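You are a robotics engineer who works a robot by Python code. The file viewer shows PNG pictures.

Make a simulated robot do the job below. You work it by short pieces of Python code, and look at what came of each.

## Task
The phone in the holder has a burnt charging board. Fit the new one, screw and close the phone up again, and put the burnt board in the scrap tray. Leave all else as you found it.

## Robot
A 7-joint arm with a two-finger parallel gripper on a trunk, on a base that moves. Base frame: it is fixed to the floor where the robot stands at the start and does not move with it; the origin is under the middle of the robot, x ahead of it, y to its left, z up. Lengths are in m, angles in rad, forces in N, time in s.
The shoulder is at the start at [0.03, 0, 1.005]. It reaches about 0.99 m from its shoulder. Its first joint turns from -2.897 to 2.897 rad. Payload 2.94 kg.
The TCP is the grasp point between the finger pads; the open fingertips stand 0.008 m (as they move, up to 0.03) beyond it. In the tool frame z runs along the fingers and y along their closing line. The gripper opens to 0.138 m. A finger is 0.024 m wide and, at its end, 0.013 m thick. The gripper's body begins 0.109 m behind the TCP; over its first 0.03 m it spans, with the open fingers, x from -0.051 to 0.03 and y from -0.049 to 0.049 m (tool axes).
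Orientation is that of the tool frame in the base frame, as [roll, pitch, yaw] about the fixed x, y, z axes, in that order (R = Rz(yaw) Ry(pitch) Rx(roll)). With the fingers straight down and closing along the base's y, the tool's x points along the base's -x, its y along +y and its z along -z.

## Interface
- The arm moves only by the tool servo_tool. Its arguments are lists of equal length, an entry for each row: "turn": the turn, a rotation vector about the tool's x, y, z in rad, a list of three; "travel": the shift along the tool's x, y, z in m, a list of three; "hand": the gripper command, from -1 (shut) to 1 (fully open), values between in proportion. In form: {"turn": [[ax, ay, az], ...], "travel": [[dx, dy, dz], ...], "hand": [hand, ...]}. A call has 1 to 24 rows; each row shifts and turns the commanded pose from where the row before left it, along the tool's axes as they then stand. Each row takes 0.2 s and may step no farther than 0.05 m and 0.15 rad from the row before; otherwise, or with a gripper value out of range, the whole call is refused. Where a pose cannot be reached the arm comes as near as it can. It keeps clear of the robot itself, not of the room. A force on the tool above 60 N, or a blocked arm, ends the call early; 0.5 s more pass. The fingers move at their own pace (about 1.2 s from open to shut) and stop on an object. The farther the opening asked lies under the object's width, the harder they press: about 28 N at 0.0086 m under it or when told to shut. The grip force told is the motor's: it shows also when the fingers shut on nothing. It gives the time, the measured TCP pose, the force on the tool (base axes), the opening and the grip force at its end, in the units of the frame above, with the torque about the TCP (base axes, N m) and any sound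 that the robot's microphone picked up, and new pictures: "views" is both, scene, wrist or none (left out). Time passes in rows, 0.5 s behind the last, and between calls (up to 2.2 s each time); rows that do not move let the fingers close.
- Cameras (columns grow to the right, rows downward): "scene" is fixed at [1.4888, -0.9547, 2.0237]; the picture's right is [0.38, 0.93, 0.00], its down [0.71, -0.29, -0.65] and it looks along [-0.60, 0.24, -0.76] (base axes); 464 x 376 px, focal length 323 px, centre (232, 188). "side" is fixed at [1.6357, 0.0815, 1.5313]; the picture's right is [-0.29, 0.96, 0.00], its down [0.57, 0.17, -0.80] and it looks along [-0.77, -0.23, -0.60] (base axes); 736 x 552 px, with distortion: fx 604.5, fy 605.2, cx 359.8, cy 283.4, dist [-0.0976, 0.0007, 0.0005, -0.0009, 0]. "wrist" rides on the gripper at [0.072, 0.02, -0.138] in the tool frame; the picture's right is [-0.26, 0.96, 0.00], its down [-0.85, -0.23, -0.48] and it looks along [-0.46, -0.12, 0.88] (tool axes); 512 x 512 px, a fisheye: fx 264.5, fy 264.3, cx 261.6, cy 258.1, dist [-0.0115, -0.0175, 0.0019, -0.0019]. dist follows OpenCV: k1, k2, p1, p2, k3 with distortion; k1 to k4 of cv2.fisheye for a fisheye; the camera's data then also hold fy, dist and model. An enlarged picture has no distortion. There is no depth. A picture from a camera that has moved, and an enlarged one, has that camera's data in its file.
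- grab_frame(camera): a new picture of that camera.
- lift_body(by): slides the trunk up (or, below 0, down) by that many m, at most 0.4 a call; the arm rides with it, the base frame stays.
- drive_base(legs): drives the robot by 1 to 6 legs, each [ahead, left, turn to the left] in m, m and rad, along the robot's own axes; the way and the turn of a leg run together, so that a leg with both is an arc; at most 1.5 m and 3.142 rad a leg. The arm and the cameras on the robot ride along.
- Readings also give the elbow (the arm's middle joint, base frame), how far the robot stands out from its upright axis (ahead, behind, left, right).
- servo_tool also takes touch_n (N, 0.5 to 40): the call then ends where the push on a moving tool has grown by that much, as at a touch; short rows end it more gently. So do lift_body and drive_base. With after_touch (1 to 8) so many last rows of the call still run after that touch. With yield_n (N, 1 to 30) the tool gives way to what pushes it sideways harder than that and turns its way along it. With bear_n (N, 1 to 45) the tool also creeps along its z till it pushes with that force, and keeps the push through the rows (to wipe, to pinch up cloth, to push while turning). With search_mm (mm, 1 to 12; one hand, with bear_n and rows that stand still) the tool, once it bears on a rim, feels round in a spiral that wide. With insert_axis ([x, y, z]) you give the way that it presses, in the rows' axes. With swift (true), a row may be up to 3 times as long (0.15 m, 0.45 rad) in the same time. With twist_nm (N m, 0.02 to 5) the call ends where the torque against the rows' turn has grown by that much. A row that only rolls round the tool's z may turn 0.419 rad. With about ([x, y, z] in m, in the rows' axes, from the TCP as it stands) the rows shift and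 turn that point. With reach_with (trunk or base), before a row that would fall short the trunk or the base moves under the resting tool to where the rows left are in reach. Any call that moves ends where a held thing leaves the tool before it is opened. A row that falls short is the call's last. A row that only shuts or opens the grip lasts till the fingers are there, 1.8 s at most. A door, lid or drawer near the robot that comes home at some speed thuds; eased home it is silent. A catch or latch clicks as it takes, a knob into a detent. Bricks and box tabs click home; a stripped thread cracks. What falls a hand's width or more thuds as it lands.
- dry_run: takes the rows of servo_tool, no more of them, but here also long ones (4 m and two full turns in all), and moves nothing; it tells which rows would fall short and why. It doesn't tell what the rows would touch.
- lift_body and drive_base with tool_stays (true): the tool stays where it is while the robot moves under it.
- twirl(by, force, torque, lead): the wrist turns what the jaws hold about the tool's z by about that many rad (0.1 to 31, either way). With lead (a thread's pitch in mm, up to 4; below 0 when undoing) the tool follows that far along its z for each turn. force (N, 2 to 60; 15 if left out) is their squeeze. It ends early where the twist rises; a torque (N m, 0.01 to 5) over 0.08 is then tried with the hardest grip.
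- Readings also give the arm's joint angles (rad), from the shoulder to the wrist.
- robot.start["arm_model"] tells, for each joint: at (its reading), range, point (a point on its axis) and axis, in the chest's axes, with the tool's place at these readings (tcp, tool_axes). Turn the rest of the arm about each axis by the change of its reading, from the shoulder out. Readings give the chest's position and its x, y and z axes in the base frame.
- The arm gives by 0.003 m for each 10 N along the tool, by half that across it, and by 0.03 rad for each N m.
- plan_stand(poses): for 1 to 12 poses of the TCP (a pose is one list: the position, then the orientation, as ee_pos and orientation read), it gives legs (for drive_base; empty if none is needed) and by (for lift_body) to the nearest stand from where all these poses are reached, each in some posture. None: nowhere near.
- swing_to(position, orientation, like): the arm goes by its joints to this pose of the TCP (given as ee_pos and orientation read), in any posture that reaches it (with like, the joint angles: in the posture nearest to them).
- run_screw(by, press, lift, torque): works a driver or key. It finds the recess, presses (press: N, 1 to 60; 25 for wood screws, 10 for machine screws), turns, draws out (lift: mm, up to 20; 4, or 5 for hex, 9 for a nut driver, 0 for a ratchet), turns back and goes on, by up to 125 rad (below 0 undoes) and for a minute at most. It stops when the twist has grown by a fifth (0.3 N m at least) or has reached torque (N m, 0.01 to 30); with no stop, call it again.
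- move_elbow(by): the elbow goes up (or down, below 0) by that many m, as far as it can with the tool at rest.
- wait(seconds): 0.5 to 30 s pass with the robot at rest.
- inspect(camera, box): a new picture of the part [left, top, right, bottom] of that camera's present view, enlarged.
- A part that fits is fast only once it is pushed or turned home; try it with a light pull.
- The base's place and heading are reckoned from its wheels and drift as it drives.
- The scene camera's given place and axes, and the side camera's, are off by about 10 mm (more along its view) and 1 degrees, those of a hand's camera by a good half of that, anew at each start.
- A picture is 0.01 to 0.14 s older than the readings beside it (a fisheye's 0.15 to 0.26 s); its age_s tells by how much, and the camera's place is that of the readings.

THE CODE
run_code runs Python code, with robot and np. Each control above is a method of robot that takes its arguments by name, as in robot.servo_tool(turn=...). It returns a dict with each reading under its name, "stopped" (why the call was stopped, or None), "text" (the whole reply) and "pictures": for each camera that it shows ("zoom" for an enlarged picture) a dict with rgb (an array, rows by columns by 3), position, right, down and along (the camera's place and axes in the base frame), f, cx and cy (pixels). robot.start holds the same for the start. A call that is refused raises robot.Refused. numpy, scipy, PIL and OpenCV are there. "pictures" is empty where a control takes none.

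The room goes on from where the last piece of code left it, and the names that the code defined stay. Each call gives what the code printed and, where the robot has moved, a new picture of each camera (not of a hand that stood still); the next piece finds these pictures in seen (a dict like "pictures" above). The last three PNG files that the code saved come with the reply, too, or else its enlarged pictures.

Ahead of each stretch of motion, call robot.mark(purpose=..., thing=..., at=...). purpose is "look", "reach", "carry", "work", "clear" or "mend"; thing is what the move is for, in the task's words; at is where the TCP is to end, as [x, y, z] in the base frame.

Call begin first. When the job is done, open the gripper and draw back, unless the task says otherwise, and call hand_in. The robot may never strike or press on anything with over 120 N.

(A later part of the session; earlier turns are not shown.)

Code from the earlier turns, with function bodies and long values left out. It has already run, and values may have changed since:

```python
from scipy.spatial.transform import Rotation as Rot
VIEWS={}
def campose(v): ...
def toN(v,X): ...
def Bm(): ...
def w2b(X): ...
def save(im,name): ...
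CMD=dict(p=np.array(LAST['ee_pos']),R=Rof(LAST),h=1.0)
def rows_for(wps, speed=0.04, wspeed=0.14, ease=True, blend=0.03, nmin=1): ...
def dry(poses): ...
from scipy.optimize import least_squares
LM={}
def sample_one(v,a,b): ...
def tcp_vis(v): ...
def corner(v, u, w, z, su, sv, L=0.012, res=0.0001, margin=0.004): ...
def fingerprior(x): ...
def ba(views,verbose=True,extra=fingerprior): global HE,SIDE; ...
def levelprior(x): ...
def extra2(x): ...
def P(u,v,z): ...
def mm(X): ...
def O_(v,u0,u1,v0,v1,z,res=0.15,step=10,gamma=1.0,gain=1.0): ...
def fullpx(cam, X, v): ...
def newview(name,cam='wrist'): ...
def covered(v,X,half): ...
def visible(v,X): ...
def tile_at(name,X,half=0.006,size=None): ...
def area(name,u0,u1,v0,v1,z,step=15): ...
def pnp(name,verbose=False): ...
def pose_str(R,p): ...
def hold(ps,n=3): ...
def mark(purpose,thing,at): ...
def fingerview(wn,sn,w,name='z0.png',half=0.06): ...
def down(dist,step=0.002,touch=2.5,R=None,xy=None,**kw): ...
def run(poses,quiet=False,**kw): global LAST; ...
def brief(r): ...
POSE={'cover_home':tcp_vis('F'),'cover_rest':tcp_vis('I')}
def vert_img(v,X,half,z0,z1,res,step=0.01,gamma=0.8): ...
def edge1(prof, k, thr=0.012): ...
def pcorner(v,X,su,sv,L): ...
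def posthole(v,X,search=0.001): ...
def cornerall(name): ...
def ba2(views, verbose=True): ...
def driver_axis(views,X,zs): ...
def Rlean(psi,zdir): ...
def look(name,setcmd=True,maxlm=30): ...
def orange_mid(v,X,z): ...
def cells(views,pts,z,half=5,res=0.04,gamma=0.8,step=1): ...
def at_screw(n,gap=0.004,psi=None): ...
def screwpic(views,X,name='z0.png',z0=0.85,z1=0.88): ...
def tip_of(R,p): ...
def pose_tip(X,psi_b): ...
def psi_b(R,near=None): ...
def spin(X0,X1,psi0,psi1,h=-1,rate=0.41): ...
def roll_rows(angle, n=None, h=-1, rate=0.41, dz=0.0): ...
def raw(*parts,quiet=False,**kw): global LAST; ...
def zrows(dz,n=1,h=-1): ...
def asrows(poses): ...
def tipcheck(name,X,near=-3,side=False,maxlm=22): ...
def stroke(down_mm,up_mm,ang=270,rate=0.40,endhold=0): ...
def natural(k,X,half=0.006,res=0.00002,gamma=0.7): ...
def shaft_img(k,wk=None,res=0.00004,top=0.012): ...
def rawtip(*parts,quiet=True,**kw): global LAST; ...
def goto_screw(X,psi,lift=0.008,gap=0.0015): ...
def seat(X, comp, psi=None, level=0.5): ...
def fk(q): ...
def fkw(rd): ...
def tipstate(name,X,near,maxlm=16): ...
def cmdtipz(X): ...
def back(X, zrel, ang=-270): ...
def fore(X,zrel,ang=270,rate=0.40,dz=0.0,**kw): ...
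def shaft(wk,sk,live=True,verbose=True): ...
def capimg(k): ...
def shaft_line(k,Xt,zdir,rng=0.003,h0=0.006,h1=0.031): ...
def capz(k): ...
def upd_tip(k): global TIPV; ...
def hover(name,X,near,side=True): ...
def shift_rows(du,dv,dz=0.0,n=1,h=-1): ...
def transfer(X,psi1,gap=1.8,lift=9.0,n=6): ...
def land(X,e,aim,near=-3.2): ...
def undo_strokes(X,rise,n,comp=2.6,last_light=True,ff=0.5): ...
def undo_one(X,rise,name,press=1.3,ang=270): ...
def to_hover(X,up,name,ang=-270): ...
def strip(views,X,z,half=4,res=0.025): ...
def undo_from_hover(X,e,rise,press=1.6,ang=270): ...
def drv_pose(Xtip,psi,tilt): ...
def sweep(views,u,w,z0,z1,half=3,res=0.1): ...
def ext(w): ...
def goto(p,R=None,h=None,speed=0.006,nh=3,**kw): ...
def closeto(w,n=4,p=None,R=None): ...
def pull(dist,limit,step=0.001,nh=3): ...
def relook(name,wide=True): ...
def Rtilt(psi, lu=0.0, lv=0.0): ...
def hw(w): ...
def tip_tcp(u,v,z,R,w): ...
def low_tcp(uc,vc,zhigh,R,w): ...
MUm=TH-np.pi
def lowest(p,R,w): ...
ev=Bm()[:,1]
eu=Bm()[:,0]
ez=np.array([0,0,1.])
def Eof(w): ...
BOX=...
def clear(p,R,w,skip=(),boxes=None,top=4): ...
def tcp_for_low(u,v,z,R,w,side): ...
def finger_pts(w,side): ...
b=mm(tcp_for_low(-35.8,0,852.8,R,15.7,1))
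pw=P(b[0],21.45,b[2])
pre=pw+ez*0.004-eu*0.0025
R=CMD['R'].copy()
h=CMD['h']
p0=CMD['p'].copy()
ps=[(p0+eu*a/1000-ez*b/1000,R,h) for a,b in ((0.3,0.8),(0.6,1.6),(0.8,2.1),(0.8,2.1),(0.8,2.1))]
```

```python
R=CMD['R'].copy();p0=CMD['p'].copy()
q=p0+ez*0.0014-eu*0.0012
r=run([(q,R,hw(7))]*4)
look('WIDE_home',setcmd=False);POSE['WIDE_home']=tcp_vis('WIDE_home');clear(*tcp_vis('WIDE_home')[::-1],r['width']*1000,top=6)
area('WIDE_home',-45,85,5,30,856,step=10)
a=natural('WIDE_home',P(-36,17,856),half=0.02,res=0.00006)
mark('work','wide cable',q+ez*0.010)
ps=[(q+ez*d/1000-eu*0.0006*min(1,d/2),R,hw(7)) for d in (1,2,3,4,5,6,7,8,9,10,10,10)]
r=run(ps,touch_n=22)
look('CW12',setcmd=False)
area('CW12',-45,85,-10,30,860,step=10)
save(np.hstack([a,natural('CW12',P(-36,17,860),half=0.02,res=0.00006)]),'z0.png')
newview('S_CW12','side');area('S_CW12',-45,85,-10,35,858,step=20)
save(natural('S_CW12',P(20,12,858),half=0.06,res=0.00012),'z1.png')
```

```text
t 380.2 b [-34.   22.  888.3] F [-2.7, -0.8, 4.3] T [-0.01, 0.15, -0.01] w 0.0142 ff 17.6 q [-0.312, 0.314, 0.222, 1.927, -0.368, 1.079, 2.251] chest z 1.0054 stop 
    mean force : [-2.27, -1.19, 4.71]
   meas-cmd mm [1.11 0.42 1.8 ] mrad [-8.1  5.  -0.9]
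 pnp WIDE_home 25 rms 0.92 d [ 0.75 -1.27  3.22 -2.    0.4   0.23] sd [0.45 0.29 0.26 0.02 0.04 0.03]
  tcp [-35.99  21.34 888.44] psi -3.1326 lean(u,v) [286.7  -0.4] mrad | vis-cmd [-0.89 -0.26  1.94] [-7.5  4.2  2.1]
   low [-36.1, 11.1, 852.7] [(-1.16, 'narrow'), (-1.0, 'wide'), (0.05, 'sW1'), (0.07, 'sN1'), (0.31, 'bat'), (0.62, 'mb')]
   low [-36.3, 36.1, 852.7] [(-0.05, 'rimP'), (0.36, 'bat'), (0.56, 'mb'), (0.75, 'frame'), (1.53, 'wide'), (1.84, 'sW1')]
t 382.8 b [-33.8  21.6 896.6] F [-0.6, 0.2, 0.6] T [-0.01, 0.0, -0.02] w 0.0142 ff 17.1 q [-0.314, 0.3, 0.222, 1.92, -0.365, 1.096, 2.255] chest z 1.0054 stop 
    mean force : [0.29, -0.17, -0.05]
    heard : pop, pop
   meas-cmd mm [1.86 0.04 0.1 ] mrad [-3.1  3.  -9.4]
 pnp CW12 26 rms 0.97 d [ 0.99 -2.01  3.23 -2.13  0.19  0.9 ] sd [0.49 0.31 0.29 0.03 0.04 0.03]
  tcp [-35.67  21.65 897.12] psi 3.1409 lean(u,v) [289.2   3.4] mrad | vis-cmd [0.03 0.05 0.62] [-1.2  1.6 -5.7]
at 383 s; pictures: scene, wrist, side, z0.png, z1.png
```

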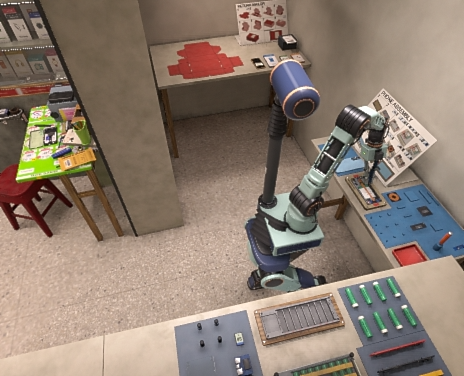

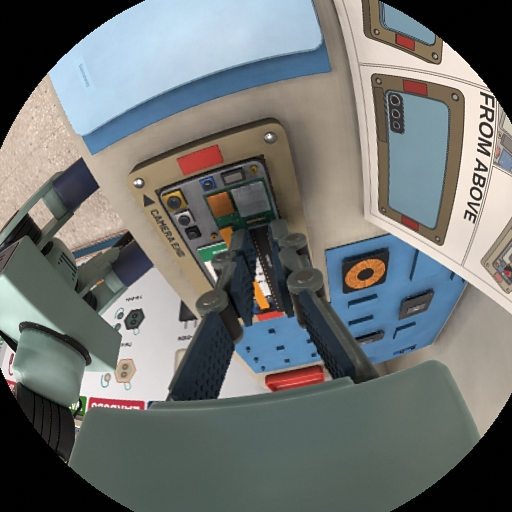

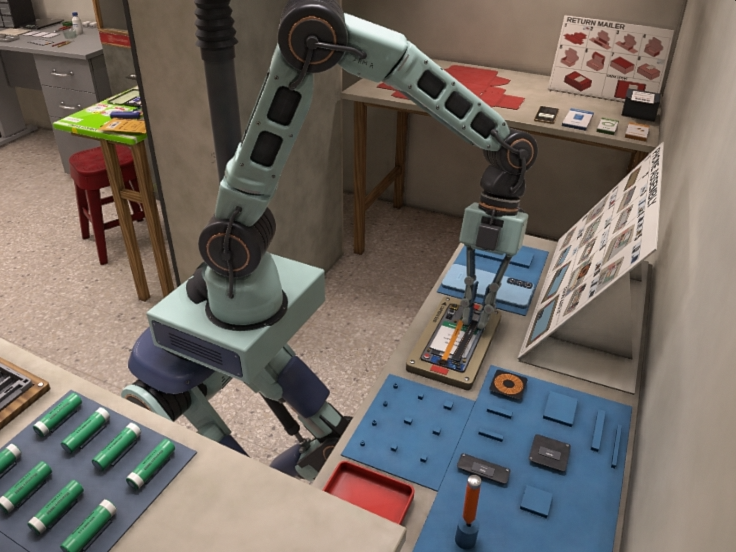

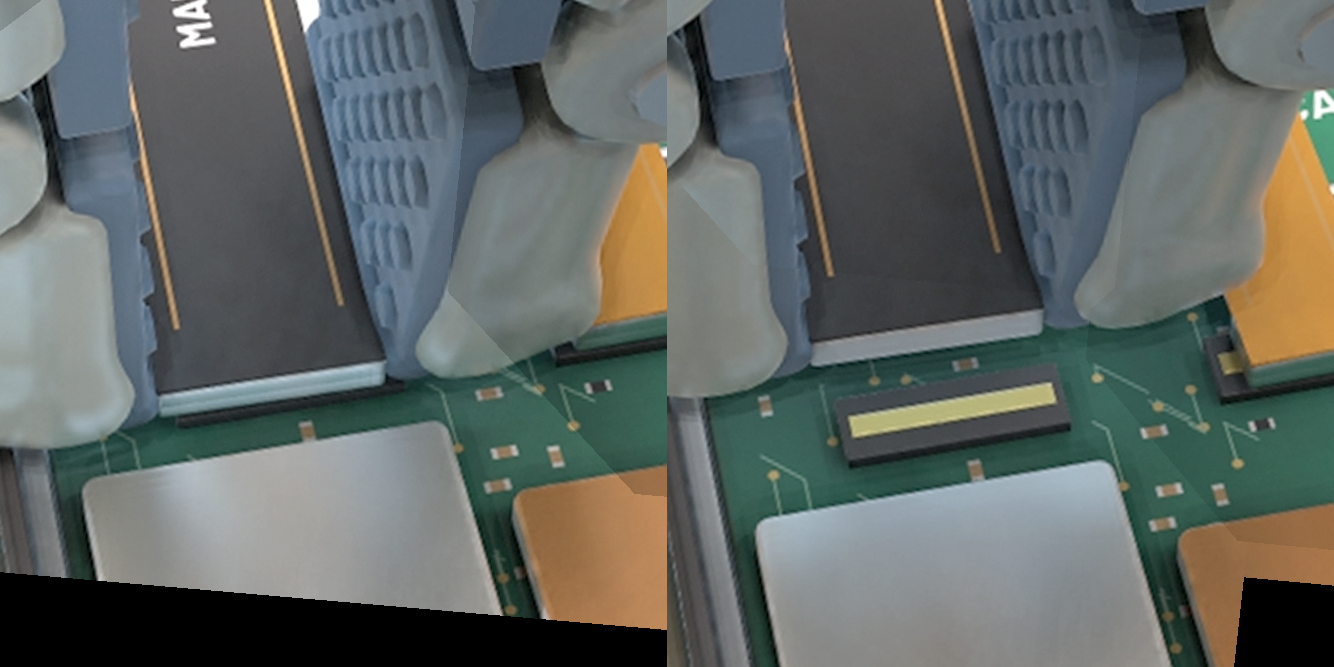

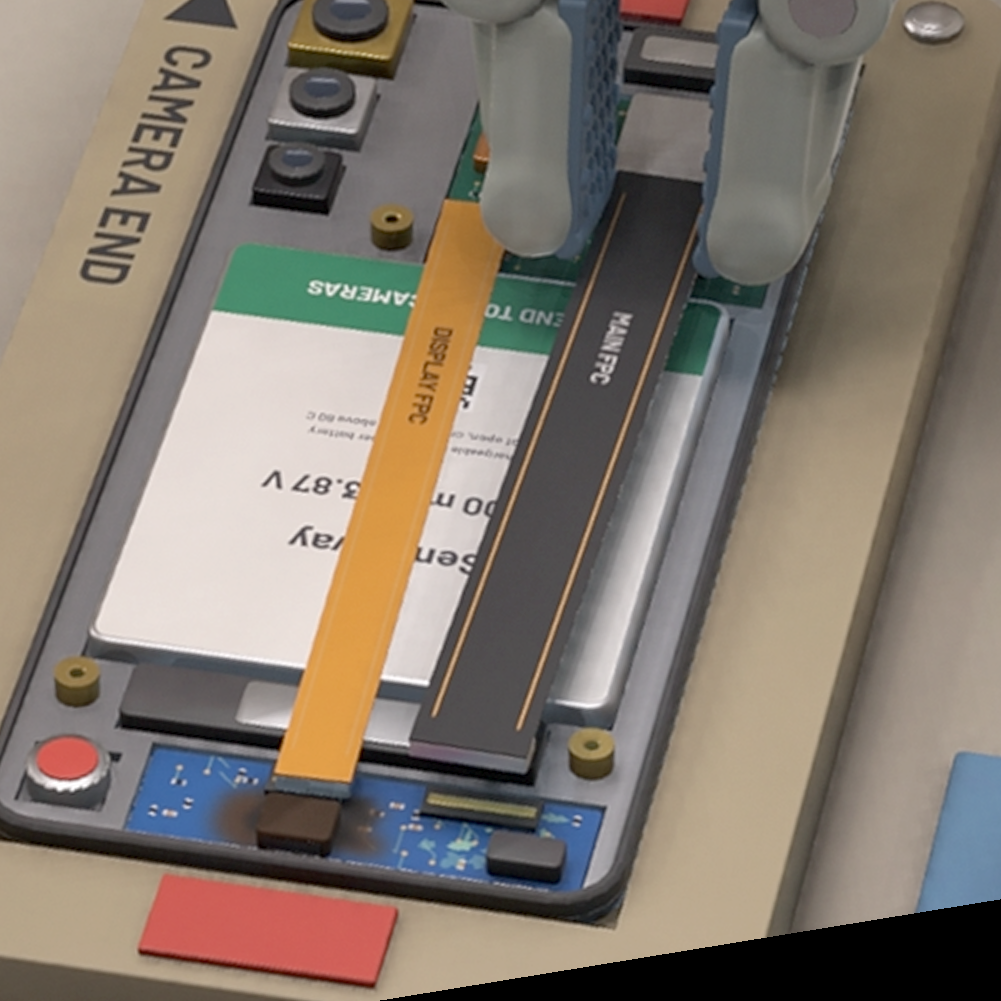

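```python
def b2wv(Q):
    Q=np.asarray(Q,float);return P(0,0,0)+Q@Bm().T/1000
def orange(im): 
    im=im.astype(float);return (im[...,0]-im[...,2])/(im[...,0]+im[...,2]+30)
def lum(im): return np.log(im.astype(float).mean(-1)+12)
def Tapply(x,c,Q): return c+(Q-c)@Rot.from_rotvec(x[3:]).as_matrix().T+x[:3]
def seg(a,b,n,z,kind,ch,k,thr):
    return [dict(q=np.array([a[0]+(b[0]-a[0])*f,a[1]+(b[1]-a[1])*f,z]),n=np.array([n[0],n[1],0.]),kind=kind,ch=ch,thr=thr) for f in (np.linspace(0,1,k) if k>1 else [0.5])]
def measure(e,view,x,c,rng):
    s=np.arange(-rng-0.5,rng+0.5001,0.05);t=np.linspace(-1,1,7)*e.get('tw',0.8);tn=np.array([-e['n'][1],e['n'][0],0])
    Q=e['q']+s[None,:,None]*e['n']+t[:,None,None]*tn
    X=b2wv(Tapply(x,c,Q));n=toN(view,X)
    if VIEWS[view]['cam']=='wrist' and not visible(VIEWS[view],X[3,len(s)//2]): return None
    im=sample_one(view,n[...,0],n[...,1])
    if (im.sum(2)==0).any(): return None
    pr=e['ch'](im).mean(0);sg=2.0 if VIEWS[view]['cam']=='wrist' else 3.5
    from scipy.ndimage import gaussian_filter1d as gf
    if e['kind']=='ridge': g=gf(pr,sg+1)-gf(pr,12)
    else:
        g=-gf(pr,sg,order=1)*sg*2.5
        if e['kind']=='any': g=abs(g)
        if e['kind']=='up': g=-g
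    g2=g[10:-10];j=int(g2.argmax())+10
    if j in(10,len(g)-11) or g[j]<e['thr']: return None
    d=s[j]+0.05*(g[j-1]-g[j+1])/(2*(g[j-1]-2*g[j]+g[j+1]))
    return toN(view,b2wv(Tapply(x,c,e['q']+d*e['n'])))
def fitpart(M,views,x0,sig=(3,3,3,0.05,0.05,0.05),rngs=(2.5,1.0,0.6),verbose=True):
    c=M['c'];x0=np.array(x0,float);x=x0.copy();sig=np.array(sig,float)
    for rng in rngs:
        ob=[]
        for k in views:
            R,p=campose(k);pb=w2b(p)*1000;Rb=Bm().T@R
            for e in M['e']:
                o=measure(e,k,x,c,rng)
                if o is not None: ob.append((e['q'],e['n'],pb,Rb@np.r_[o,1],0.07 if VIEWS[k]['cam']=='wrist' else 0.16,k))
        q,n,pb,d,sg=[np.array([o[i] for o in ob]) for i in range(5)]
        def f(x,raw=False):
            Rm=Rot.from_rotvec(x[3:]).as_matrix();pl=(pb-c-x[:3])@Rm+c;dl=d@Rm
            hit=pl+dl*((q[:,2]-pl[:,2])/dl[:,2])[:,None];e=((hit-q)*n).sum(1)
            if raw: return e
            e=e/sg;return np.r_[e/np.sqrt(np.sqrt(1+e**2/2))/(1 if rng>2 else np.sqrt(np.sqrt(1+e**2/9))),(x-x0)/sig]
        s=least_squares(f,x,x_scale=[1,1,1,.01,.01,.01]);x=s.x
    e=f(x,True);sd=np.sqrt(np.diag(np.linalg.inv(s.jac.T@s.jac)))
    if verbose: print('  fit',{k:sum(o[5]==k for o in ob) for k in views},'med %.3f'%np.median(abs(e)),'t',np.round(x[:3],2),'rot mrad',np.round(x[3:]*1000,1),'sd',np.round(sd[:3],2),np.round(sd[3:]*1000,1))
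    return x
def ends(M,x):
    for k,q in M['pts'].items(): print('    ',k,np.round(Tapply(x,M['c'],np.array(q))-q,2),end='')
    print()
zc=855.95
def tw(l,w):
    for e in l: e['tw']=w
    return l
WIDE=dict(c=np.array([16.2,19.9,zc]),pts=dict(main=[-36,19.9,zc],sub=[68,19.9,zc]),e=seg((-31,14.9),(64,14.9),(0,1),zc,'ridge',orange,20,0.04)+seg((-31,24.9),(64,24.9),(0,1),zc,'ridge',orange,20,0.04)
   +tw(sum([seg((u,v),(u,v),(n,0),zc,'step',orange,1,0.04)*3 for u,n in((-33.7,-1),(66.1,1)) for v in(14.9,24.9)],[]),0.12))
NARROW=dict(c=np.array([16.2,-1,zc]),pts=dict(main=[-36,-1,zc],sub=[68,-1,zc]),e=seg((-35,3.5),(68,3.5),(0,1),zc,'step',orange,20,0.1)+seg((-35,-5.5),(68,-5.5),(0,-1),zc,'step',orange,20,0.1)
   +seg((-38.1,-4),(-38.1,2),(-1,0),zc,'step',orange,4,0.1)+seg((70.5,-4),(70.5,2),(1,0),zc,'step',orange,4,0.1))
for M in(WIDE,NARROW):
    for vs in(['CO6','CO9'],['CO9','S_open3'],['CO6','CO9','S_open3']):
        x=fitpart(M,vs,np.zeros(6));ends(M,x)
print('held');x=fitpart(WIDE,['CW12','S_CW12'],[0.2,0.4,8.3,0,0,-0.02]);ends(WIDE,x);XW=x
print('narrow');x=fitpart(NARROW,['CW12','S_CW12'],[0,-0.5,0,0,0,0.02]);ends(NARROW,x);XN=x
```

```text
fit {'CO6': 32, 'CO9': 52} med 0.025 t [-0.01  0.08  0.12] rot mrad [-6.9 -0.1 -0.2] sd [0.02 0.01 0.03] [6.2 1.  0.3]
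     main [-0.01  0.09  0.11]     sub [-0.01  0.07  0.13]
  fit {'CO9': 52, 'S_open3': 52} med 0.028 t [0.06 0.09 0.06] rot mrad [-7.2  5.8 -1.7] sd [0.03 0.02 0.04] [5.5 0.8 0.4]
     main [0.06 0.18 0.36]     sub [ 0.06  0.   -0.24]
  fit {'CO6': 32, 'CO9': 52, 'S_open3': 52} med 0.038 t [0.03 0.09 0.1 ] rot mrad [-8.   3.2 -0.6] sd [0.02 0.01 0.03] [5.4 0.8 0.3]
     main [0.03 0.13 0.27]     sub [ 0.03  0.06 -0.06]
  fit {'CO6': 34, 'CO9': 41} med 0.032 t [ 0.14  0.1  -0.09] rot mrad [-22.   -3.6   0.9] sd [0.03 0.02 0.05] [7.4 1.3 0.4]
     main [ 0.14  0.05 -0.27]     sub [0.14 0.15 0.1 ]
  fit {'CO9': 41, 'S_open3': 47} med 0.031 t [0.14 0.18 0.15] rot mrad [-22.2   6.1  -2.5] sd [0.03 0.02 0.05] [7.2 1.  0.5]
     main [0.14 0.32 0.47]     sub [ 0.14  0.05 -0.16]
  fit {'CO6': 34, 'CO9': 41, 'S_open3': 45} med 0.045 t [ 0.19  0.12 -0.01] rot mrad [-21.2   0.9  -0.6] sd [0.03 0.01 0.04] [7.  1.1 0.4]
     main [0.19 0.15 0.03]     sub [ 0.19  0.09 -0.06]
held
  fit {'CW12': 33, 'S_CW12': 45} med 0.065 t [0.33 0.26 8.6 ] rot mrad [  2.7  -3.7 -27.5] sd [0.04 0.02 0.04] [6.3 0.5 0.5]
     main [0.35 1.69 8.4 ]     sub [ 0.31 -1.17  8.79]
narrow
  fit {'CW12': 26, 'S_CW12': 43} med 0.068 t [ 0.35 -0.32 -0.59] rot mrad [-2.8 -9.3 31.5] sd [0.05 0.02 0.05] [9.2 0.7 0.7]
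     main [ 0.38 -1.96 -1.07]     sub [ 0.32  1.32 -0.11]
at 383 s; pictures: none, as the robot has not moved
```

```python
R,p0=tcp_vis('CW12');CMD.update(p=p0,R=R);h=CMD['h']
def relto(view,M,x):
    # part pose in the tool frame
    R,p=tcp_vis(view);Rb=Bm().T@R;return Rb.T@Rot.from_rotvec(x[3:]).as_matrix(),Rb.T@(M['c']+x[:3]-w2b(p)*1000)
def predict(rel,M,R,p):
    Rb=Bm().T@R;return np.r_[w2b(p)*1000+Rb@rel[1]-M['c'],Rot.from_matrix(Rb@rel[0]).as_rotvec()]
RELW=relto('CW12',WIDE,XW)
tgt=p0+Bm()@np.array([160.5,14.8,-19.8])/1000
mark('carry','wide cable',tgt)
ps=rows_for([(p0+ez*0.007,R,h),(np.r_[tgt[:2],p0[2]+0.005],R,h),(tgt+ez*0.006,R,h)],speed=0.028,blend=0.008)
print([mm(p).round().tolist() for p,R_,h_ in ps]);dry(ps)
r=run(hold(ps,2))
for n in ['k_s10','k_s11','k_s20','k_s21']: LM[n]['off']=True
look('CW13');area('CW13',120,235,28,42,851,step=10);area('CW13',20,85,-15,35,854,step=10)
newview('S_CW13','side');area('S_CW13',120,235,28,42,851,step=20);area('S_CW13',-45,85,-15,35,854,step=20)
x=fitpart(WIDE,['CW13','S_CW13'],predict(RELW,WIDE,CMD['R'],CMD['p']));print(np.round(predict(RELW,WIDE,CMD['R'],CMD['p']),3));ends(WIDE,x)
save(O_('S_CW13',110,245,10,60,850,res=0.12,step=5,gamma=0.7),'z0.png')
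save(O_('CW13',40,90,-30,40,853,res=0.08,step=2,gamma=0.7),'z1.png')
```

```text
[[-30.0, 22.0, 904.0], [-5.0, 24.0, 904.0], [19.0, 27.0, 903.0], [44.0, 29.0, 903.0], [69.0, 31.0, 903.0], [94.0, 34.0, 902.0], [119.0, 36.0, 902.0], [125.0, 36.0, 891.0], [125.0, 36.0, 883.0]]
every row is in reach
t 385.1 b [128.7  35.4 883.5] F [0.3, 0.2, -0.2] T [0.01, 0.01, -0.01] w 0.0142 ff 17.3 q [-0.066, 0.248, 0.065, 2.037, -0.389, 0.922, 1.906] chest z 1.0054 stop 
    mean force : [0.0, -0.31, -0.38]
   meas-cmd mm [ 3.91 -1.09  0.18] mrad [-0.9  0.4 -0.4]
 pnp CW13 20 rms 1.14 d [-1.14 -0.31  1.35 -2.76  1.58 -0.14] sd [0.49 0.86 0.39 0.07 0.06 0.06]
  tcp [125.43  36.76 882.98] psi 3.1415 lean(u,v) [288.7   0.8] mrad | vis-cmd [ 0.6   0.31 -0.34] [-2.6  0.5 -0.2]
  fit {'CW13': 33, 'S_CW13': 49} med 0.030 t [161.52  15.32  -5.71] rot mrad [-13.2  -1.2 -27.8] sd [0.04 0.02 0.04] [6.1 0.6 0.5]
[161.413  15.271  -5.562   0.     -0.003  -0.028]
     main [161.54  16.77  -5.78]     sub [161.5   13.88  -5.64]
at 385 s; pictures: scene, wrist, side, z0.png, z1.png
```

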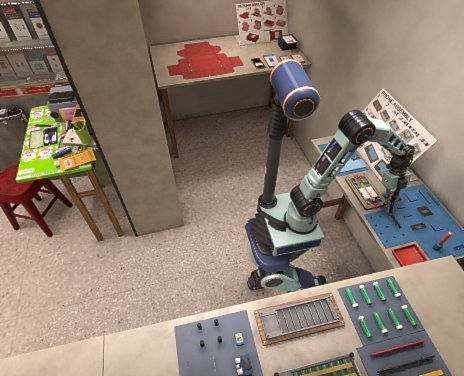

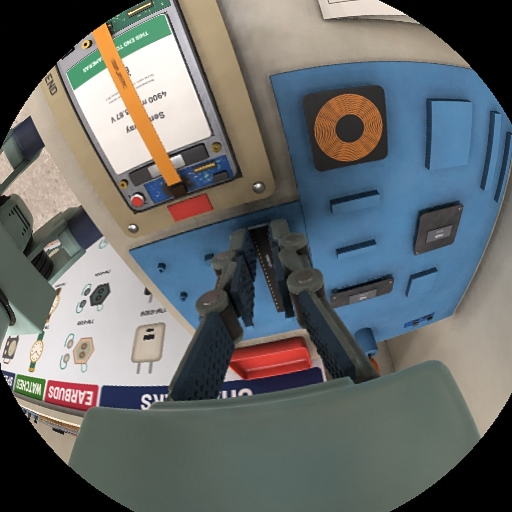

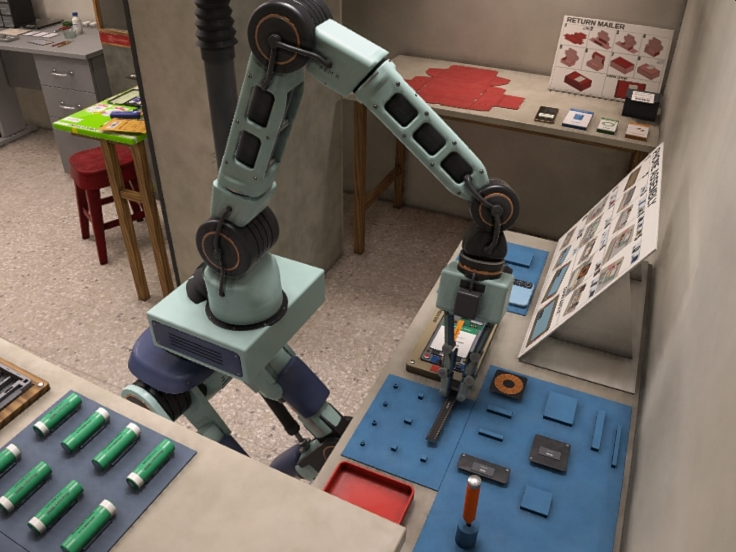

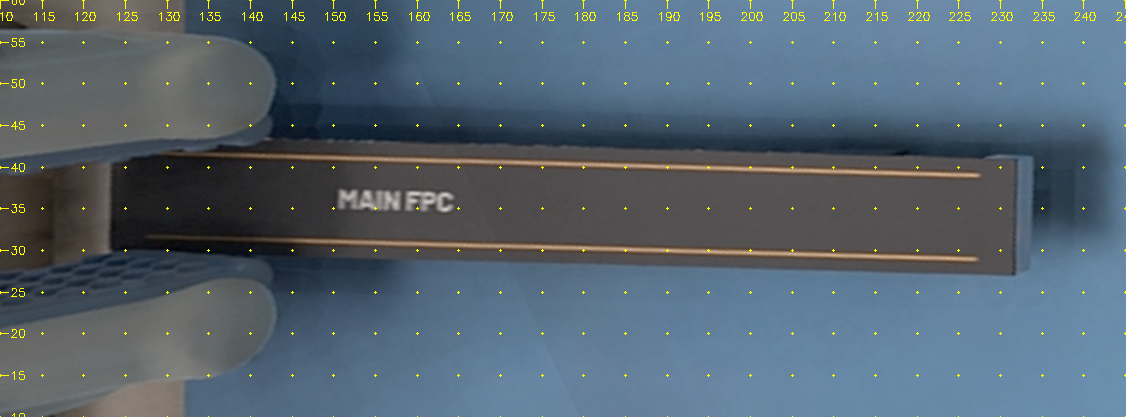

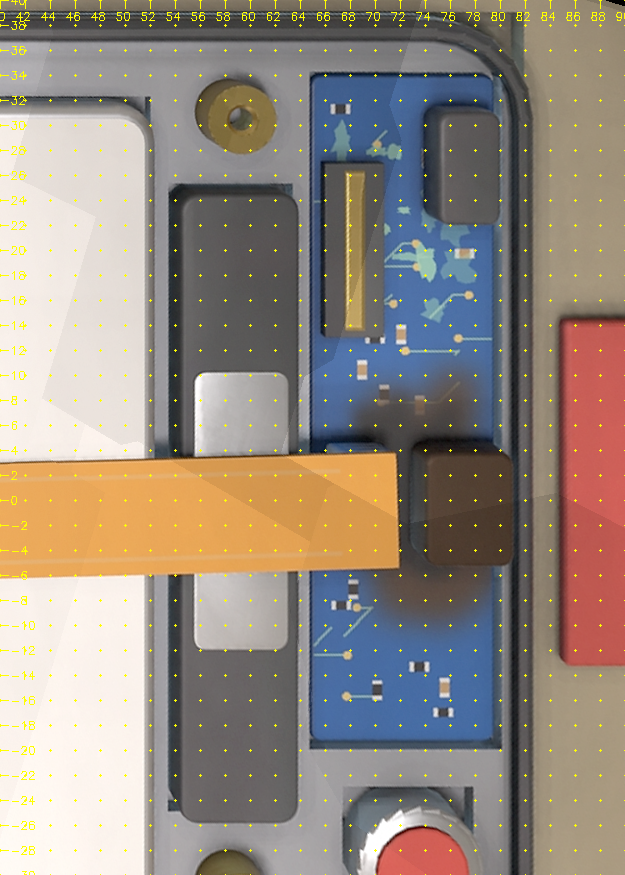

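```python
R=CMD['R'].copy();h=CMD['h'];p0=CMD['p'].copy()
r=run([(p0-ez*d/1000-ev*0.0002,R,h) for d in (2,3.8,4.9,5.5,5.5,5.5)],touch_n=1.8)
look('WIDE_rest');POSE['WIDE_rest']=tcp_vis('WIDE_rest');area('WIDE_rest',120,235,28,42,845,step=10);area('WIDE_rest',-40,85,-15,10,855,step=10)
newview('S_WR','side');area('S_WR',120,235,28,42,845,step=20);area('S_WR',-45,85,-15,10,855,step=20)
x=fitpart(WIDE,['WIDE_rest','S_WR'],predict(RELW,WIDE,CMD['R'],CMD['p']));ends(WIDE,x);XW_rest=x
XN=fitpart(NARROW,['WIDE_rest','CW12','S_WR'],[0.2,-0.3,0,0,0,0.03],sig=(2,2,0.05,0.005,0.002,0.05));ends(NARROW,XN)
BOX.pop('wide',None);BOX['narrow']=(60,70.8,-5.5+1.3,3.5+1.3,855.95)
for lean in(0.3,0.36,0.42):
    Rn=Rtilt(MUm+0.03,lean,0)
    b=mm(tcp_for_low(67.0,0,852.6,Rn,12.5,1));pn=P(b[0],0.3,b[2]);print(lean,mm(pn));clear(pn,Rn,12.5,top=5);clear(pn,Rn,9.3,top=5)
```

```text
t 386.8 b [126.8  36.9 877.4] F [0.4, 1.3, 0.0] T [0.02, -0.02, 0.01] w 0.0142 ff 17.0 q [-0.068, 0.257, 0.063, 2.04, -0.394, 0.908, 1.913] chest z 1.0054 stop stopped in row 6: the force on the tool changed by as much as was asked; the commanded pose now lies on the ro
    mean force : [0.22, 0.0, 1.28]
   meas-cmd mm [ 1.36  0.32 -0.08] mrad [ 0.7 -1.1 -4.5]
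 pnp WIDE_rest 19 rms 1.01 d [ 0.42  0.07  3.67 -1.92  1.07  0.3 ] sd [0.47 0.73 0.39 0.06 0.05 0.06]
  tcp [124.96  37.32 877.79] psi 3.1413 lean(u,v) [288.9   2.4] mrad | vis-cmd [-0.47  0.76  0.31] [ 1.5 -0.2  0.3]
  fit {'WIDE_rest': 33, 'S_WR': 46} med 0.021 t [161.32  15.9  -11.02] rot mrad [  4.5  -5.6 -26.6] sd [0.05 0.02 0.04] [6.2 0.7 0.5]
     main [161.34  17.29 -11.31]     sub [161.3   14.52 -10.73]
  fit {'WIDE_rest': 34, 'CW12': 26, 'S_WR': 21} med 0.063 t [-0.23 -0.08  0.01] rot mrad [-6.4 -5.3 30.4] sd [0.04 0.02 0.04] [3.9 0.5 0.5]
     main [-0.2  -1.67 -0.27]     sub [-0.25  1.49  0.28]
0.3 [ 67.28   0.3  888.3 ]
   low [67.7, -9.3, 852.8] [(0.71, 'sb'), (0.91, 'frame'), (1.29, 'sN2'), (1.45, 'spk'), (2.03, 'narrow')]
   low [67.0, 14.0, 852.6] [(-0.7, 'sW2'), (0.5, 'sb'), (0.7, 'frame'), (0.71, 'spk'), (1.38, 'narrow')]
   low [67.5, -7.7, 853.1] [(0.42, 'sN2'), (0.47, 'narrow'), (1.04, 'sb'), (1.24, 'frame'), (1.27, 'usb')]
   low [66.9, 12.4, 853.0] [(-0.32, 'sW2'), (-0.2, 'narrow'), (0.77, 'spk'), (0.87, 'sb'), (1.07, 'frame')]
0.36 [ 65.57   0.3  888.27]
   low [67.7, -9.3, 852.9] [(0.75, 'sb'), (0.95, 'frame'), (1.28, 'sN2'), (1.64, 'spk'), (2.04, 'narrow')]
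   low [67.0, 14.4, 852.6] [(-0.7, 'sW2'), (0.5, 'sb'), (0.7, 'frame'), (0.92, 'spk'), (1.38, 'narrow')]
   low [67.5, -7.7, 853.2] [(0.43, 'sN2'), (0.47, 'narrow'), (1.08, 'sb'), (1.28, 'frame'), (1.43, 'usb')]
   low [66.9, 12.8, 853.0] [(-0.33, 'sW2'), (-0.21, 'narrow'), (0.86, 'sb'), (0.94, 'spk'), (1.06, 'frame')]
0.42 [ 63.44   0.3  888.12]
   low [67.7, -9.3, 852.9] [(0.79, 'sb'), (0.99, 'frame'), (1.25, 'sN2'), (1.41, 'spk'), (2.04, 'narrow')]
   low [67.0, 14.4, 852.6] [(-0.7, 'sW2'), (0.5, 'sb'), (0.67, 'spk'), (0.7, 'frame'), (1.38, 'narrow')]
   low [67.5, -7.7, 853.2] [(0.42, 'sN2'), (0.47, 'narrow'), (1.11, 'sb'), (1.31, 'frame'), (1.37, 'spk')]
   low [66.9, 12.8, 853.0] [(-0.34, 'sW2'), (-0.22, 'narrow'), (0.71, 'spk'), (0.86, 'sb'), (1.06, 'frame')]
at 387 s; pictures: scene, wrist, side, 2876_zoom.png, 2877_zoom.png, 2878_zoom.png
```

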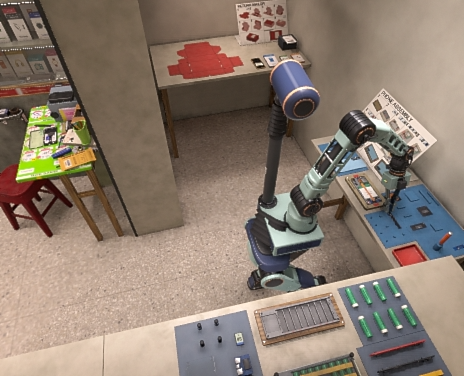

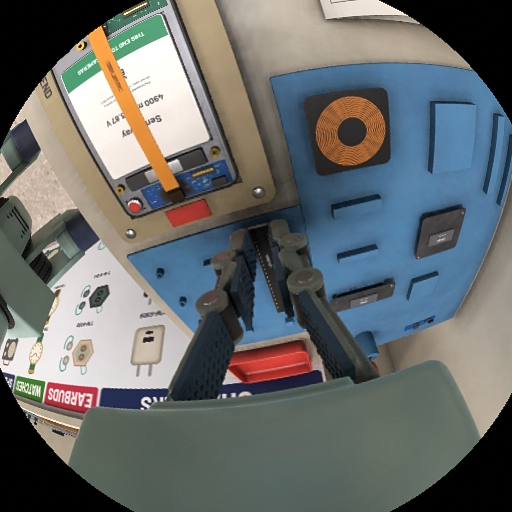

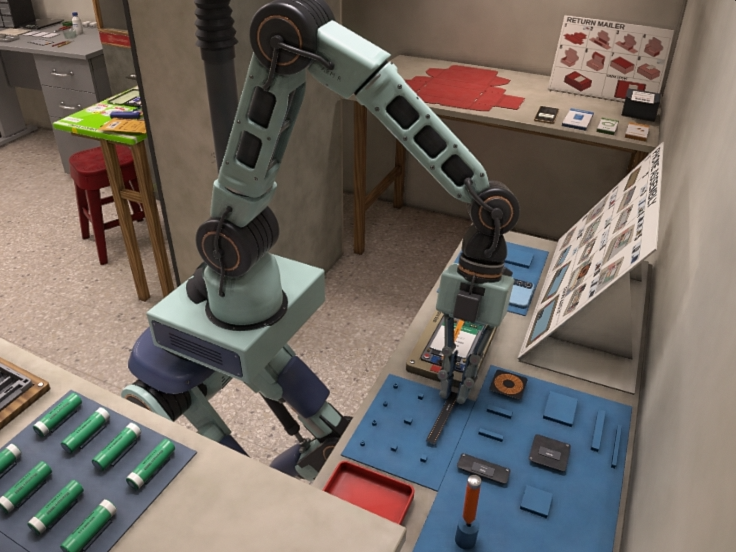

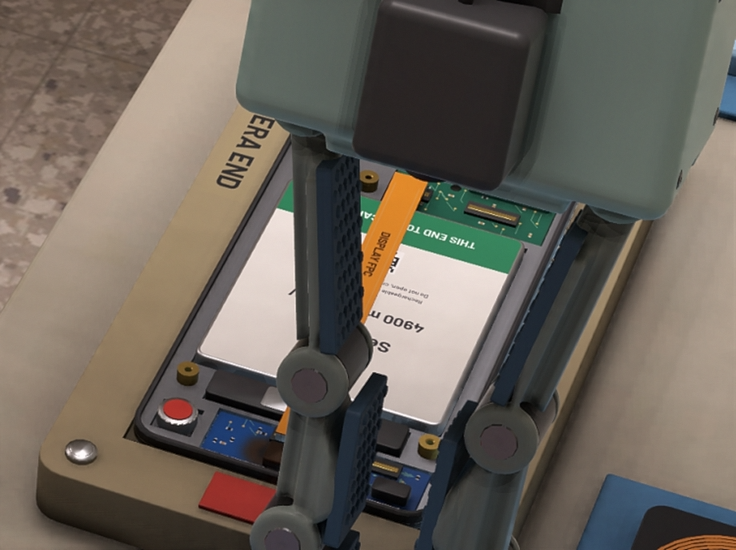

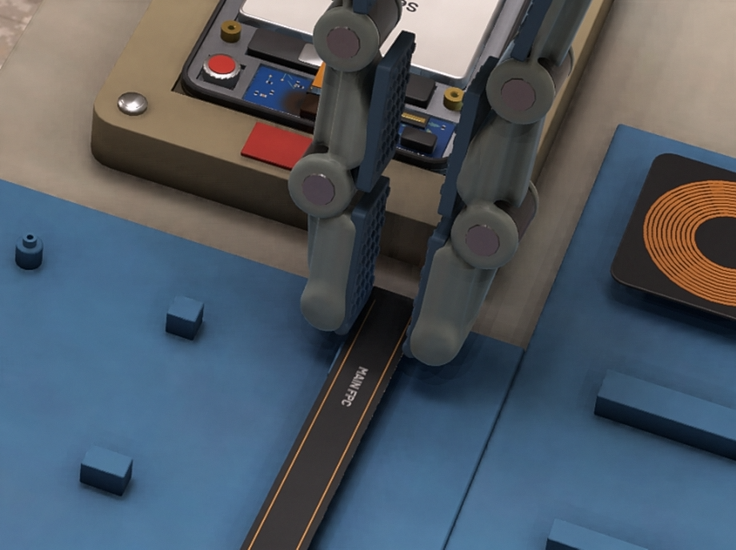

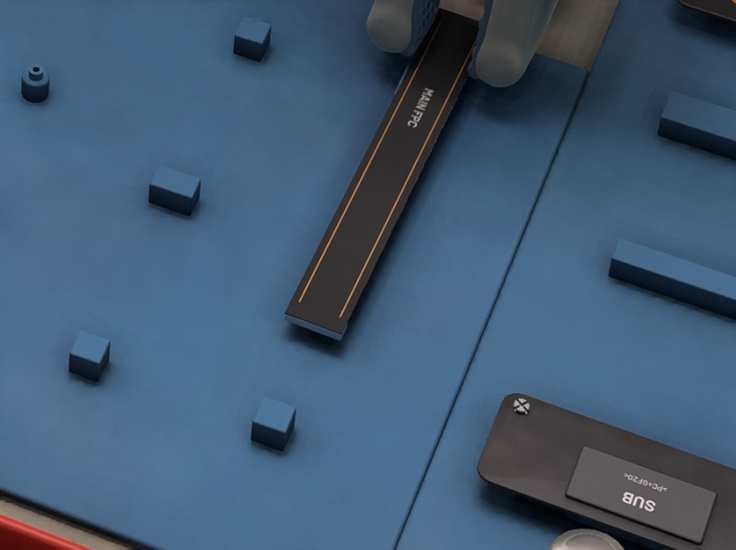

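```python
Rn=Rtilt(MUm+0.028,0.33,0)
def tcp_tipc(u,v,z,R,w):
    # TCP for the middle between both fingers' low corners at (u,v), the lowest at height z
    Rb=Bm().T@R;L=[]
    for side in(-1,1):
        Q=finger_pts(w,side)@Rb.T;L.append(Q[:,2].min())
    xs=9.8*np.sign(-Rb[2,0]) if abs(Rb[2,0])>0.08 else 0
    c=Rb@np.array([xs,0,Eof(w)-2.35])
    return P(u-c[0],v-c[1],z-min(L))
pn=tcp_tipc(67.2,0.3,853.3,Rn,13);print(mm(pn));clear(pn,Rn,13,top=5);clear(pn,Rn,9.3,top=5)
p0=CMD['p'].copy();R0=CMD['R'].copy()
mark('clear','wide cable',p0+ez*0.015)
r=run([(p0,R0,hw(19))]*2,quiet=True)
hov=pn+ez*0.0065
ps=rows_for([(p0+ez*0.008,R0,hw(19)),(p0+ez*0.026-eu*0.004,R0,hw(18)),(hov+ez*0.009,Rn,hw(13.3)),(hov,Rn,hw(13.3))],speed=0.016,blend=0.008)
print(len(ps),[round(lowest(p,R,(h+1)*69),1) for p,R,h in ps]);print([mm(p)[:2].round().tolist() for p,R,h in ps]);dry(ps)
mark('reach','narrow cable',pn)
r=run(hold(ps,2))
look('CN1');area('CN1',-40,85,-15,15,856,step=10)
XN=fitpart(NARROW,['CN1','WIDE_rest'],XN,sig=(2,2,0.05,0.005,0.002,0.05));ends(NARROW,XN)
save(O_('CN1',-45,90,-25,35,855.95,res=0.1,step=5,gamma=0.7),'z0.png')
```

```text
[ 66.21   0.57 889.04]
   low [67.2, -9.2, 853.5] [(1.42, 'sb'), (1.59, 'spk'), (1.62, 'frame'), (1.65, 'sN2'), (2.05, 'narrow')]
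   low [66.6, 15.0, 853.3] [(-0.0, 'sW2'), (0.89, 'spk'), (1.2, 'sb'), (1.4, 'frame'), (1.94, 'narrow')]
   low [67.1, -7.4, 853.9] [(0.28, 'narrow'), (0.9, 'sN2'), (1.54, 'spk'), (1.71, 'usb'), (1.8, 'sb')]
   low [66.5, 13.1, 853.7] [(0.19, 'narrow'), (0.41, 'sW2'), (0.95, 'spk'), (1.61, 'sb'), (1.81, 'frame')]
8 [np.float64(849.4), np.float64(863.9), np.float64(867.9), np.float64(868.1), np.float64(868.4), np.float64(868.6), np.float64(864.4), np.float64(859.7)]
[[125.0, 37.0], [121.0, 37.0], [111.0, 30.0], [98.0, 22.0], [85.0, 13.0], [72.0, 4.0], [66.0, 1.0], [66.0, 1.0]]
every row is in reach
t 389.6 b [ 68.3  -0.1 894. ] F [0.1, -0.1, 0.3] T [0.01, 0.01, -0.01] w 0.0146 ff 0.0 q [-0.188, 0.175, 0.127, 2.103, -0.403, 0.993, 2.059] chest z 1.0054 stop 
    mean force : [0.05, 0.21, -0.24]
   meas-cmd mm [ 2.13 -0.63 -1.54] mrad [ 3.6  5.  -3.1]
 pnp CN1 28 rms 1.02 d [-0.28 -2.6   3.1  -1.39  0.86  1.39] sd [0.41 0.36 0.18 0.02 0.04 0.05]
  tcp [ 67.02   1.1  895.74] psi -3.1132 lean(u,v) [321.2   2.3] mrad | vis-cmd [0.81 0.53 0.2 ] [ 2.5  3.  -0.3]
  fit {'CN1': 47, 'WIDE_rest': 34} med 0.041 t [-0.03 -0.08 -0.03] rot mrad [-11.1  -6.1  29. ] sd [0.04 0.01 0.04] [4.1 1.1 0.5]
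     main [-0.01 -1.6  -0.34]     sub [-0.06  1.43  0.28]
at 390 s; pictures: scene, wrist, side, z0.png
```

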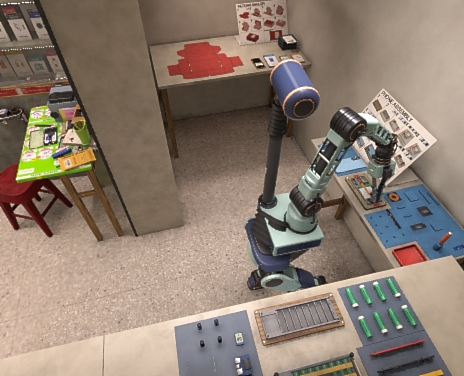

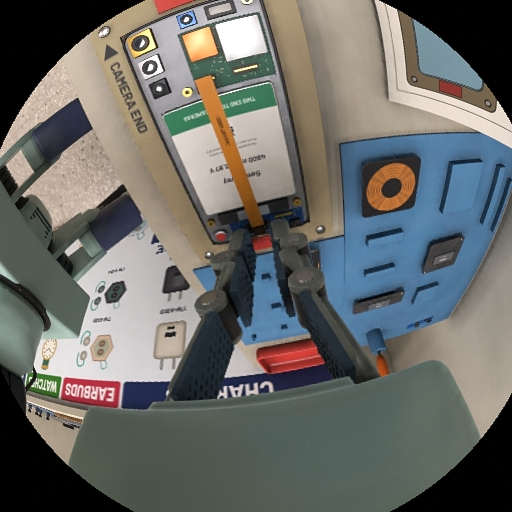

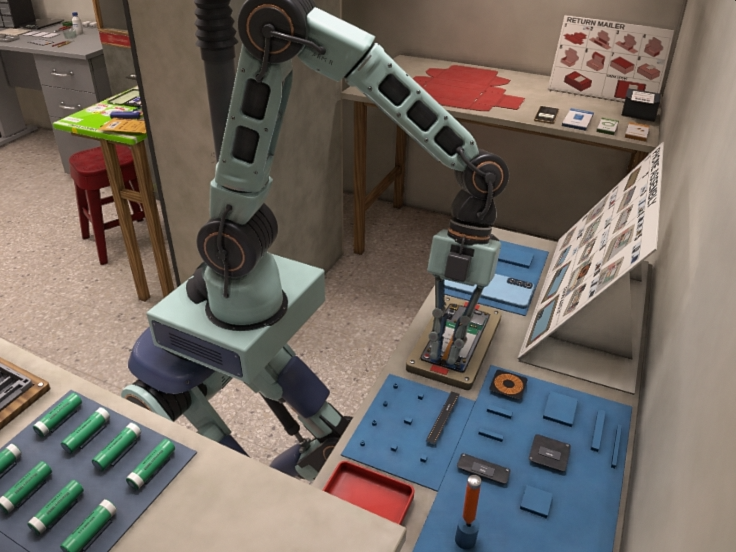

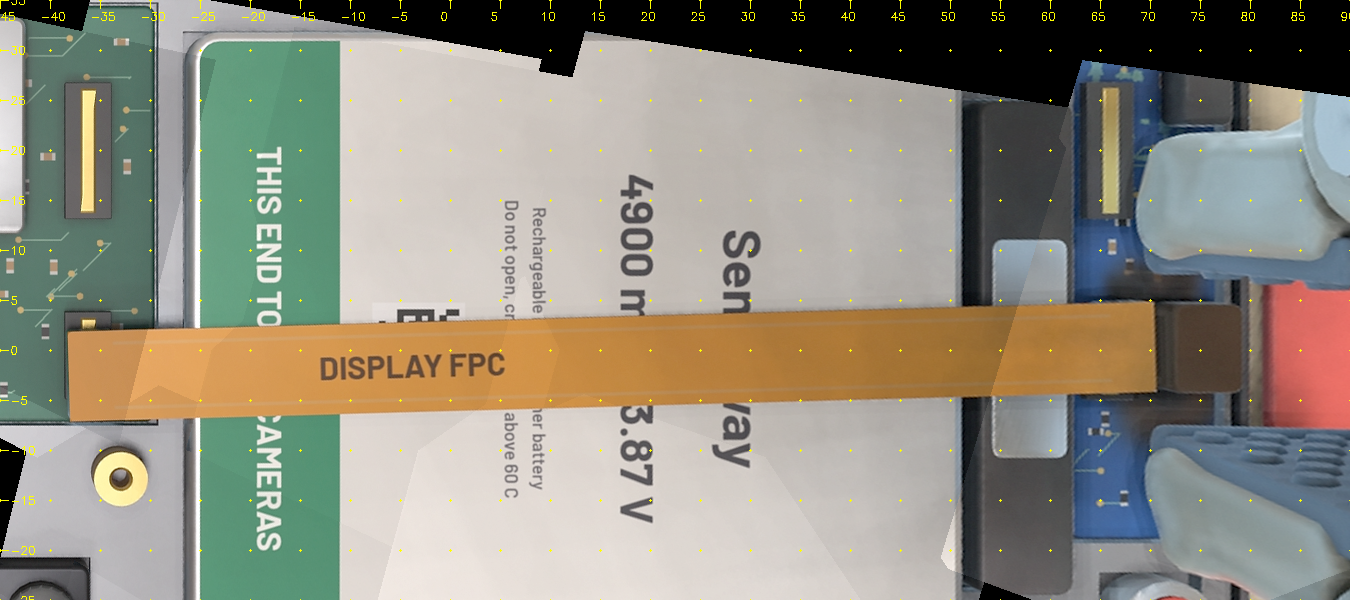

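```python
R=CMD['R'].copy();h=CMD['h']
pn=tcp_tipc(67.2,0.3,853.3,R,14.6);print(mm(pn))
ps=[(pn+ez*d/1000,R,h) for d in (4.5,2.3,1,0.2,-0.4,-0.7,-0.7,-0.7)]
r=run(ps,touch_n=5)
look('CN2',setcmd=False);clear(*tcp_vis('CN2')[::-1],14.6,top=5)
save(natural('CN2',P(68,3,855),half=0.022,res=0.00006),'z0.png')
```

```text
[ 66.26   0.49 889.16]
t 391.4 b [ 68.2   0.7 888.2] F [-0.4, -0.3, 2.3] T [0.06, 0.0, 0.05] w 0.0144 ff 0.1 q [-0.192, 0.185, 0.127, 2.112, -0.41, 0.976, 2.075] chest z 1.0054 stop 
    mean force : [0.63, -0.2, 2.45]
   meas-cmd mm [ 1.97  0.24 -0.26] mrad [ 2.1  1.  -2.5]
 pnp CN2 27 rms 1.05 d [ 0.14 -0.9   1.05 -2.5   0.18  0.65] sd [0.39 0.35 0.18 0.02 0.03 0.05]
  tcp [ 65.81   0.29 888.76] psi -3.1142 lean(u,v) [320.5   2.7] mrad | vis-cmd [-0.45 -0.2   0.3 ] [ 0.7  0.8 -0.9]
   low [67.2, -10.2, 853.1] [(0.95, 'sb'), (1.01, 'spk'), (1.15, 'frame'), (2.18, 'sN2'), (2.99, 'narrow')]
   low [66.1, 15.6, 852.9] [(-0.39, 'sW2'), (0.31, 'spk'), (0.81, 'sb'), (1.01, 'frame'), (2.55, 'narrow')]
at 391 s; pictures: scene, wrist, side, z0.png
```

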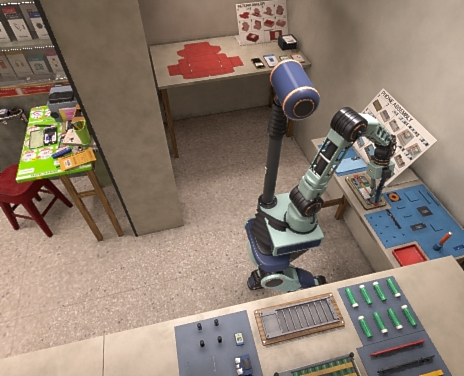

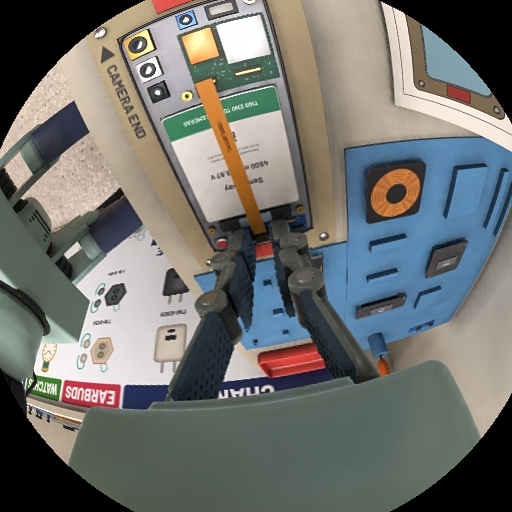

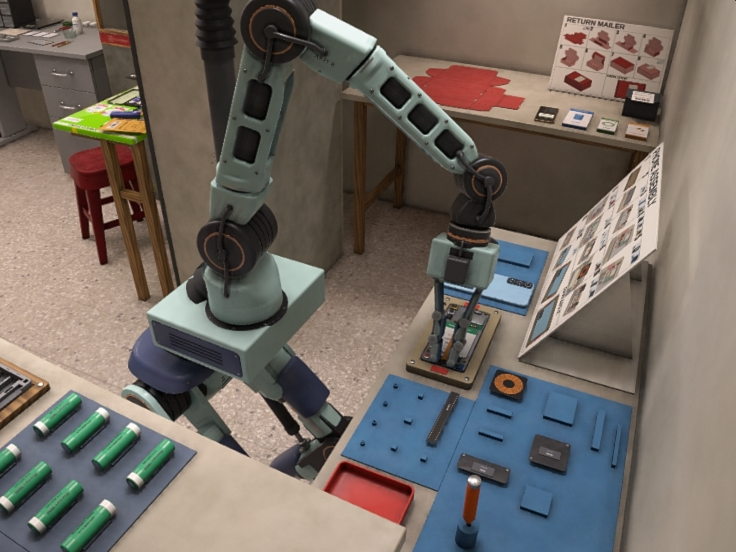

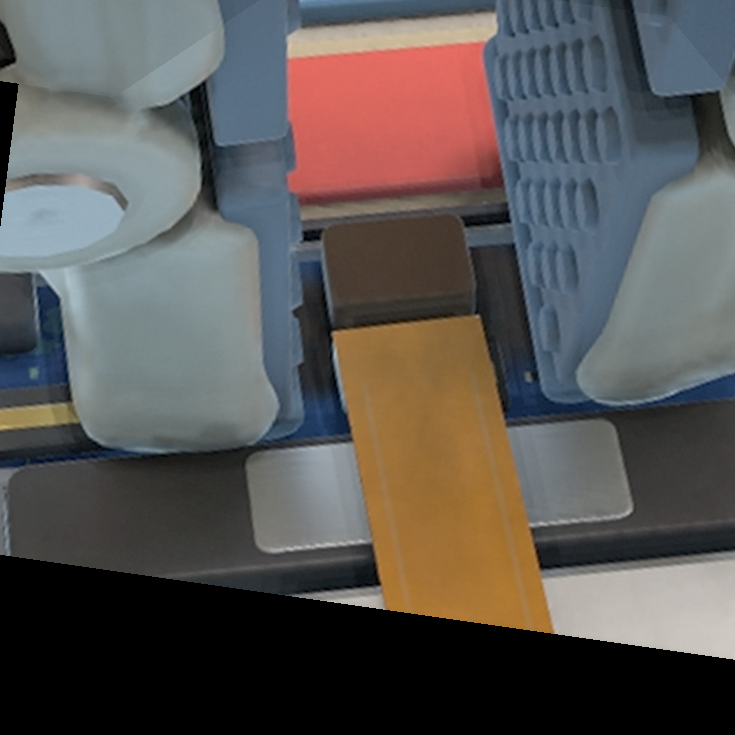

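```python
for k in('sW1','sN1','sW2','sN2'): BOX[k]=BOX[k][:4]+(853.0,)
R=CMD['R'].copy();q=CMD['p']+ev*0.0001
r=run([(q,R,hw(3))]*4)
look('NARROW_pick');POSE['NARROW_pick']=tcp_vis('NARROW_pick');clear(*tcp_vis('NARROW_pick')[::-1],r['width']*1000,top=5)
area('NARROW_pick',-40,72,-8,6,856,step=10)
XN=fitpart(NARROW,['NARROW_pick'],XN,sig=(2,2,0.05,0.005,0.002,0.05));ends(NARROW,XN)
RELN=relto('NARROW_pick',NARROW,XN)
mark('carry','narrow cable',P(227,-10,877.3))
r=pull(0.009,12,step=0.002)
look('CN3');area('CN3',-40,72,-8,6,864,step=10)
newview('S_CN3','side');area('S_CN3',-45,85,-20,35,860,step=20)
x=fitpart(NARROW,['CN3','S_CN3'],predict(RELN,NARROW,CMD['R'],CMD['p']));print(np.round(predict(RELN,NARROW,CMD['R'],CMD['p']),3));ends(NARROW,x)
save(natural('S_CN3',P(20,5,860),half=0.06,res=0.00012),'z0.png')
```

```text
t 392.6 b [ 67.7  -0.4 888.8] F [1.3, 2.5, 2.3] T [0.06, -0.04, -0.04] w 0.0091 ff 20.3 q [-0.195, 0.19, 0.127, 2.107, -0.415, 0.984, 2.082] chest z 1.0054 stop 
    mean force : [1.25, 2.3, 2.63]
    heard : snap
   meas-cmd mm [ 1.42 -0.95  0.34] mrad [-3.4 -5.1 -5.5]
 pnp NARROW_pick 25 rms 1.13 d [ 0.24 -2.48  2.37 -2.38  1.41 -0.08] sd [0.46 0.36 0.19 0.02 0.04 0.05]
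  tcp [ 65.54   1.06 888.51] psi -3.1144 lean(u,v) [327.1  -1.4] mrad | vis-cmd [-0.72  0.47  0.05] [-3.1 -6.3 -2.4]
   low [66.5, -6.8, 853.4] [(-0.3, 'narrow'), (0.55, 'sN2'), (0.83, 'spk'), (1.16, 'usb'), (1.3, 'sb')]
   low [66.0, 13.5, 853.2] [(0.2, 'sW2'), (0.28, 'spk'), (0.45, 'narrow'), (1.1, 'sb'), (1.3, 'frame')]
  fit {'NARROW_pick': 48} med 0.029 t [-0.1   0.09 -0.03] rot mrad [-11.3  -5.3  33.6] sd [0.03 0.02 0.05] [4.7 1.  0.5]
     main [-0.07 -1.66 -0.29]     sub [-0.13  1.83  0.24]
t 394.4 b [ 68.8  -0.3 896.9] F [-0.5, 0.0, -0.2] T [0.0, 0.02, -0.01] w 0.0091 ff 20.4 q [-0.192, 0.176, 0.127, 2.096, -0.403, 1.007, 2.061] chest z 1.0054 stop 
    mean force : [0.36, 0.04, -0.02]
    heard : pop
   meas-cmd mm [ 3.25 -1.35 -0.61] mrad [-3.2  3.  -0.1]
 pnp CN3 27 rms 1.10 d [ 0.13 -1.37  1.5  -2.26  1.46  0.29] sd [0.43 0.38 0.18 0.02 0.04 0.05]
  tcp [ 66.35   0.58 896.82] psi -3.1121 lean(u,v) [325.3  -4.7] mrad | vis-cmd [ 0.81 -0.47 -0.68] [-3.8  1.9  1. ]
  fit {'CN3': 48, 'S_CN3': 9} med 0.043 t [ 0.54 -0.11  8.84] rot mrad [15.1  0.9 26.1] sd [0.09 0.07 0.45] [16.3  6.9  1.2]
[ 0.656 -0.556  8.391 -0.015 -0.003  0.035]
     main [ 0.56 -1.47  8.88]     sub [0.52 1.25 8.8 ]
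at 394 s; pictures: scene, wrist, side, z0.png
```

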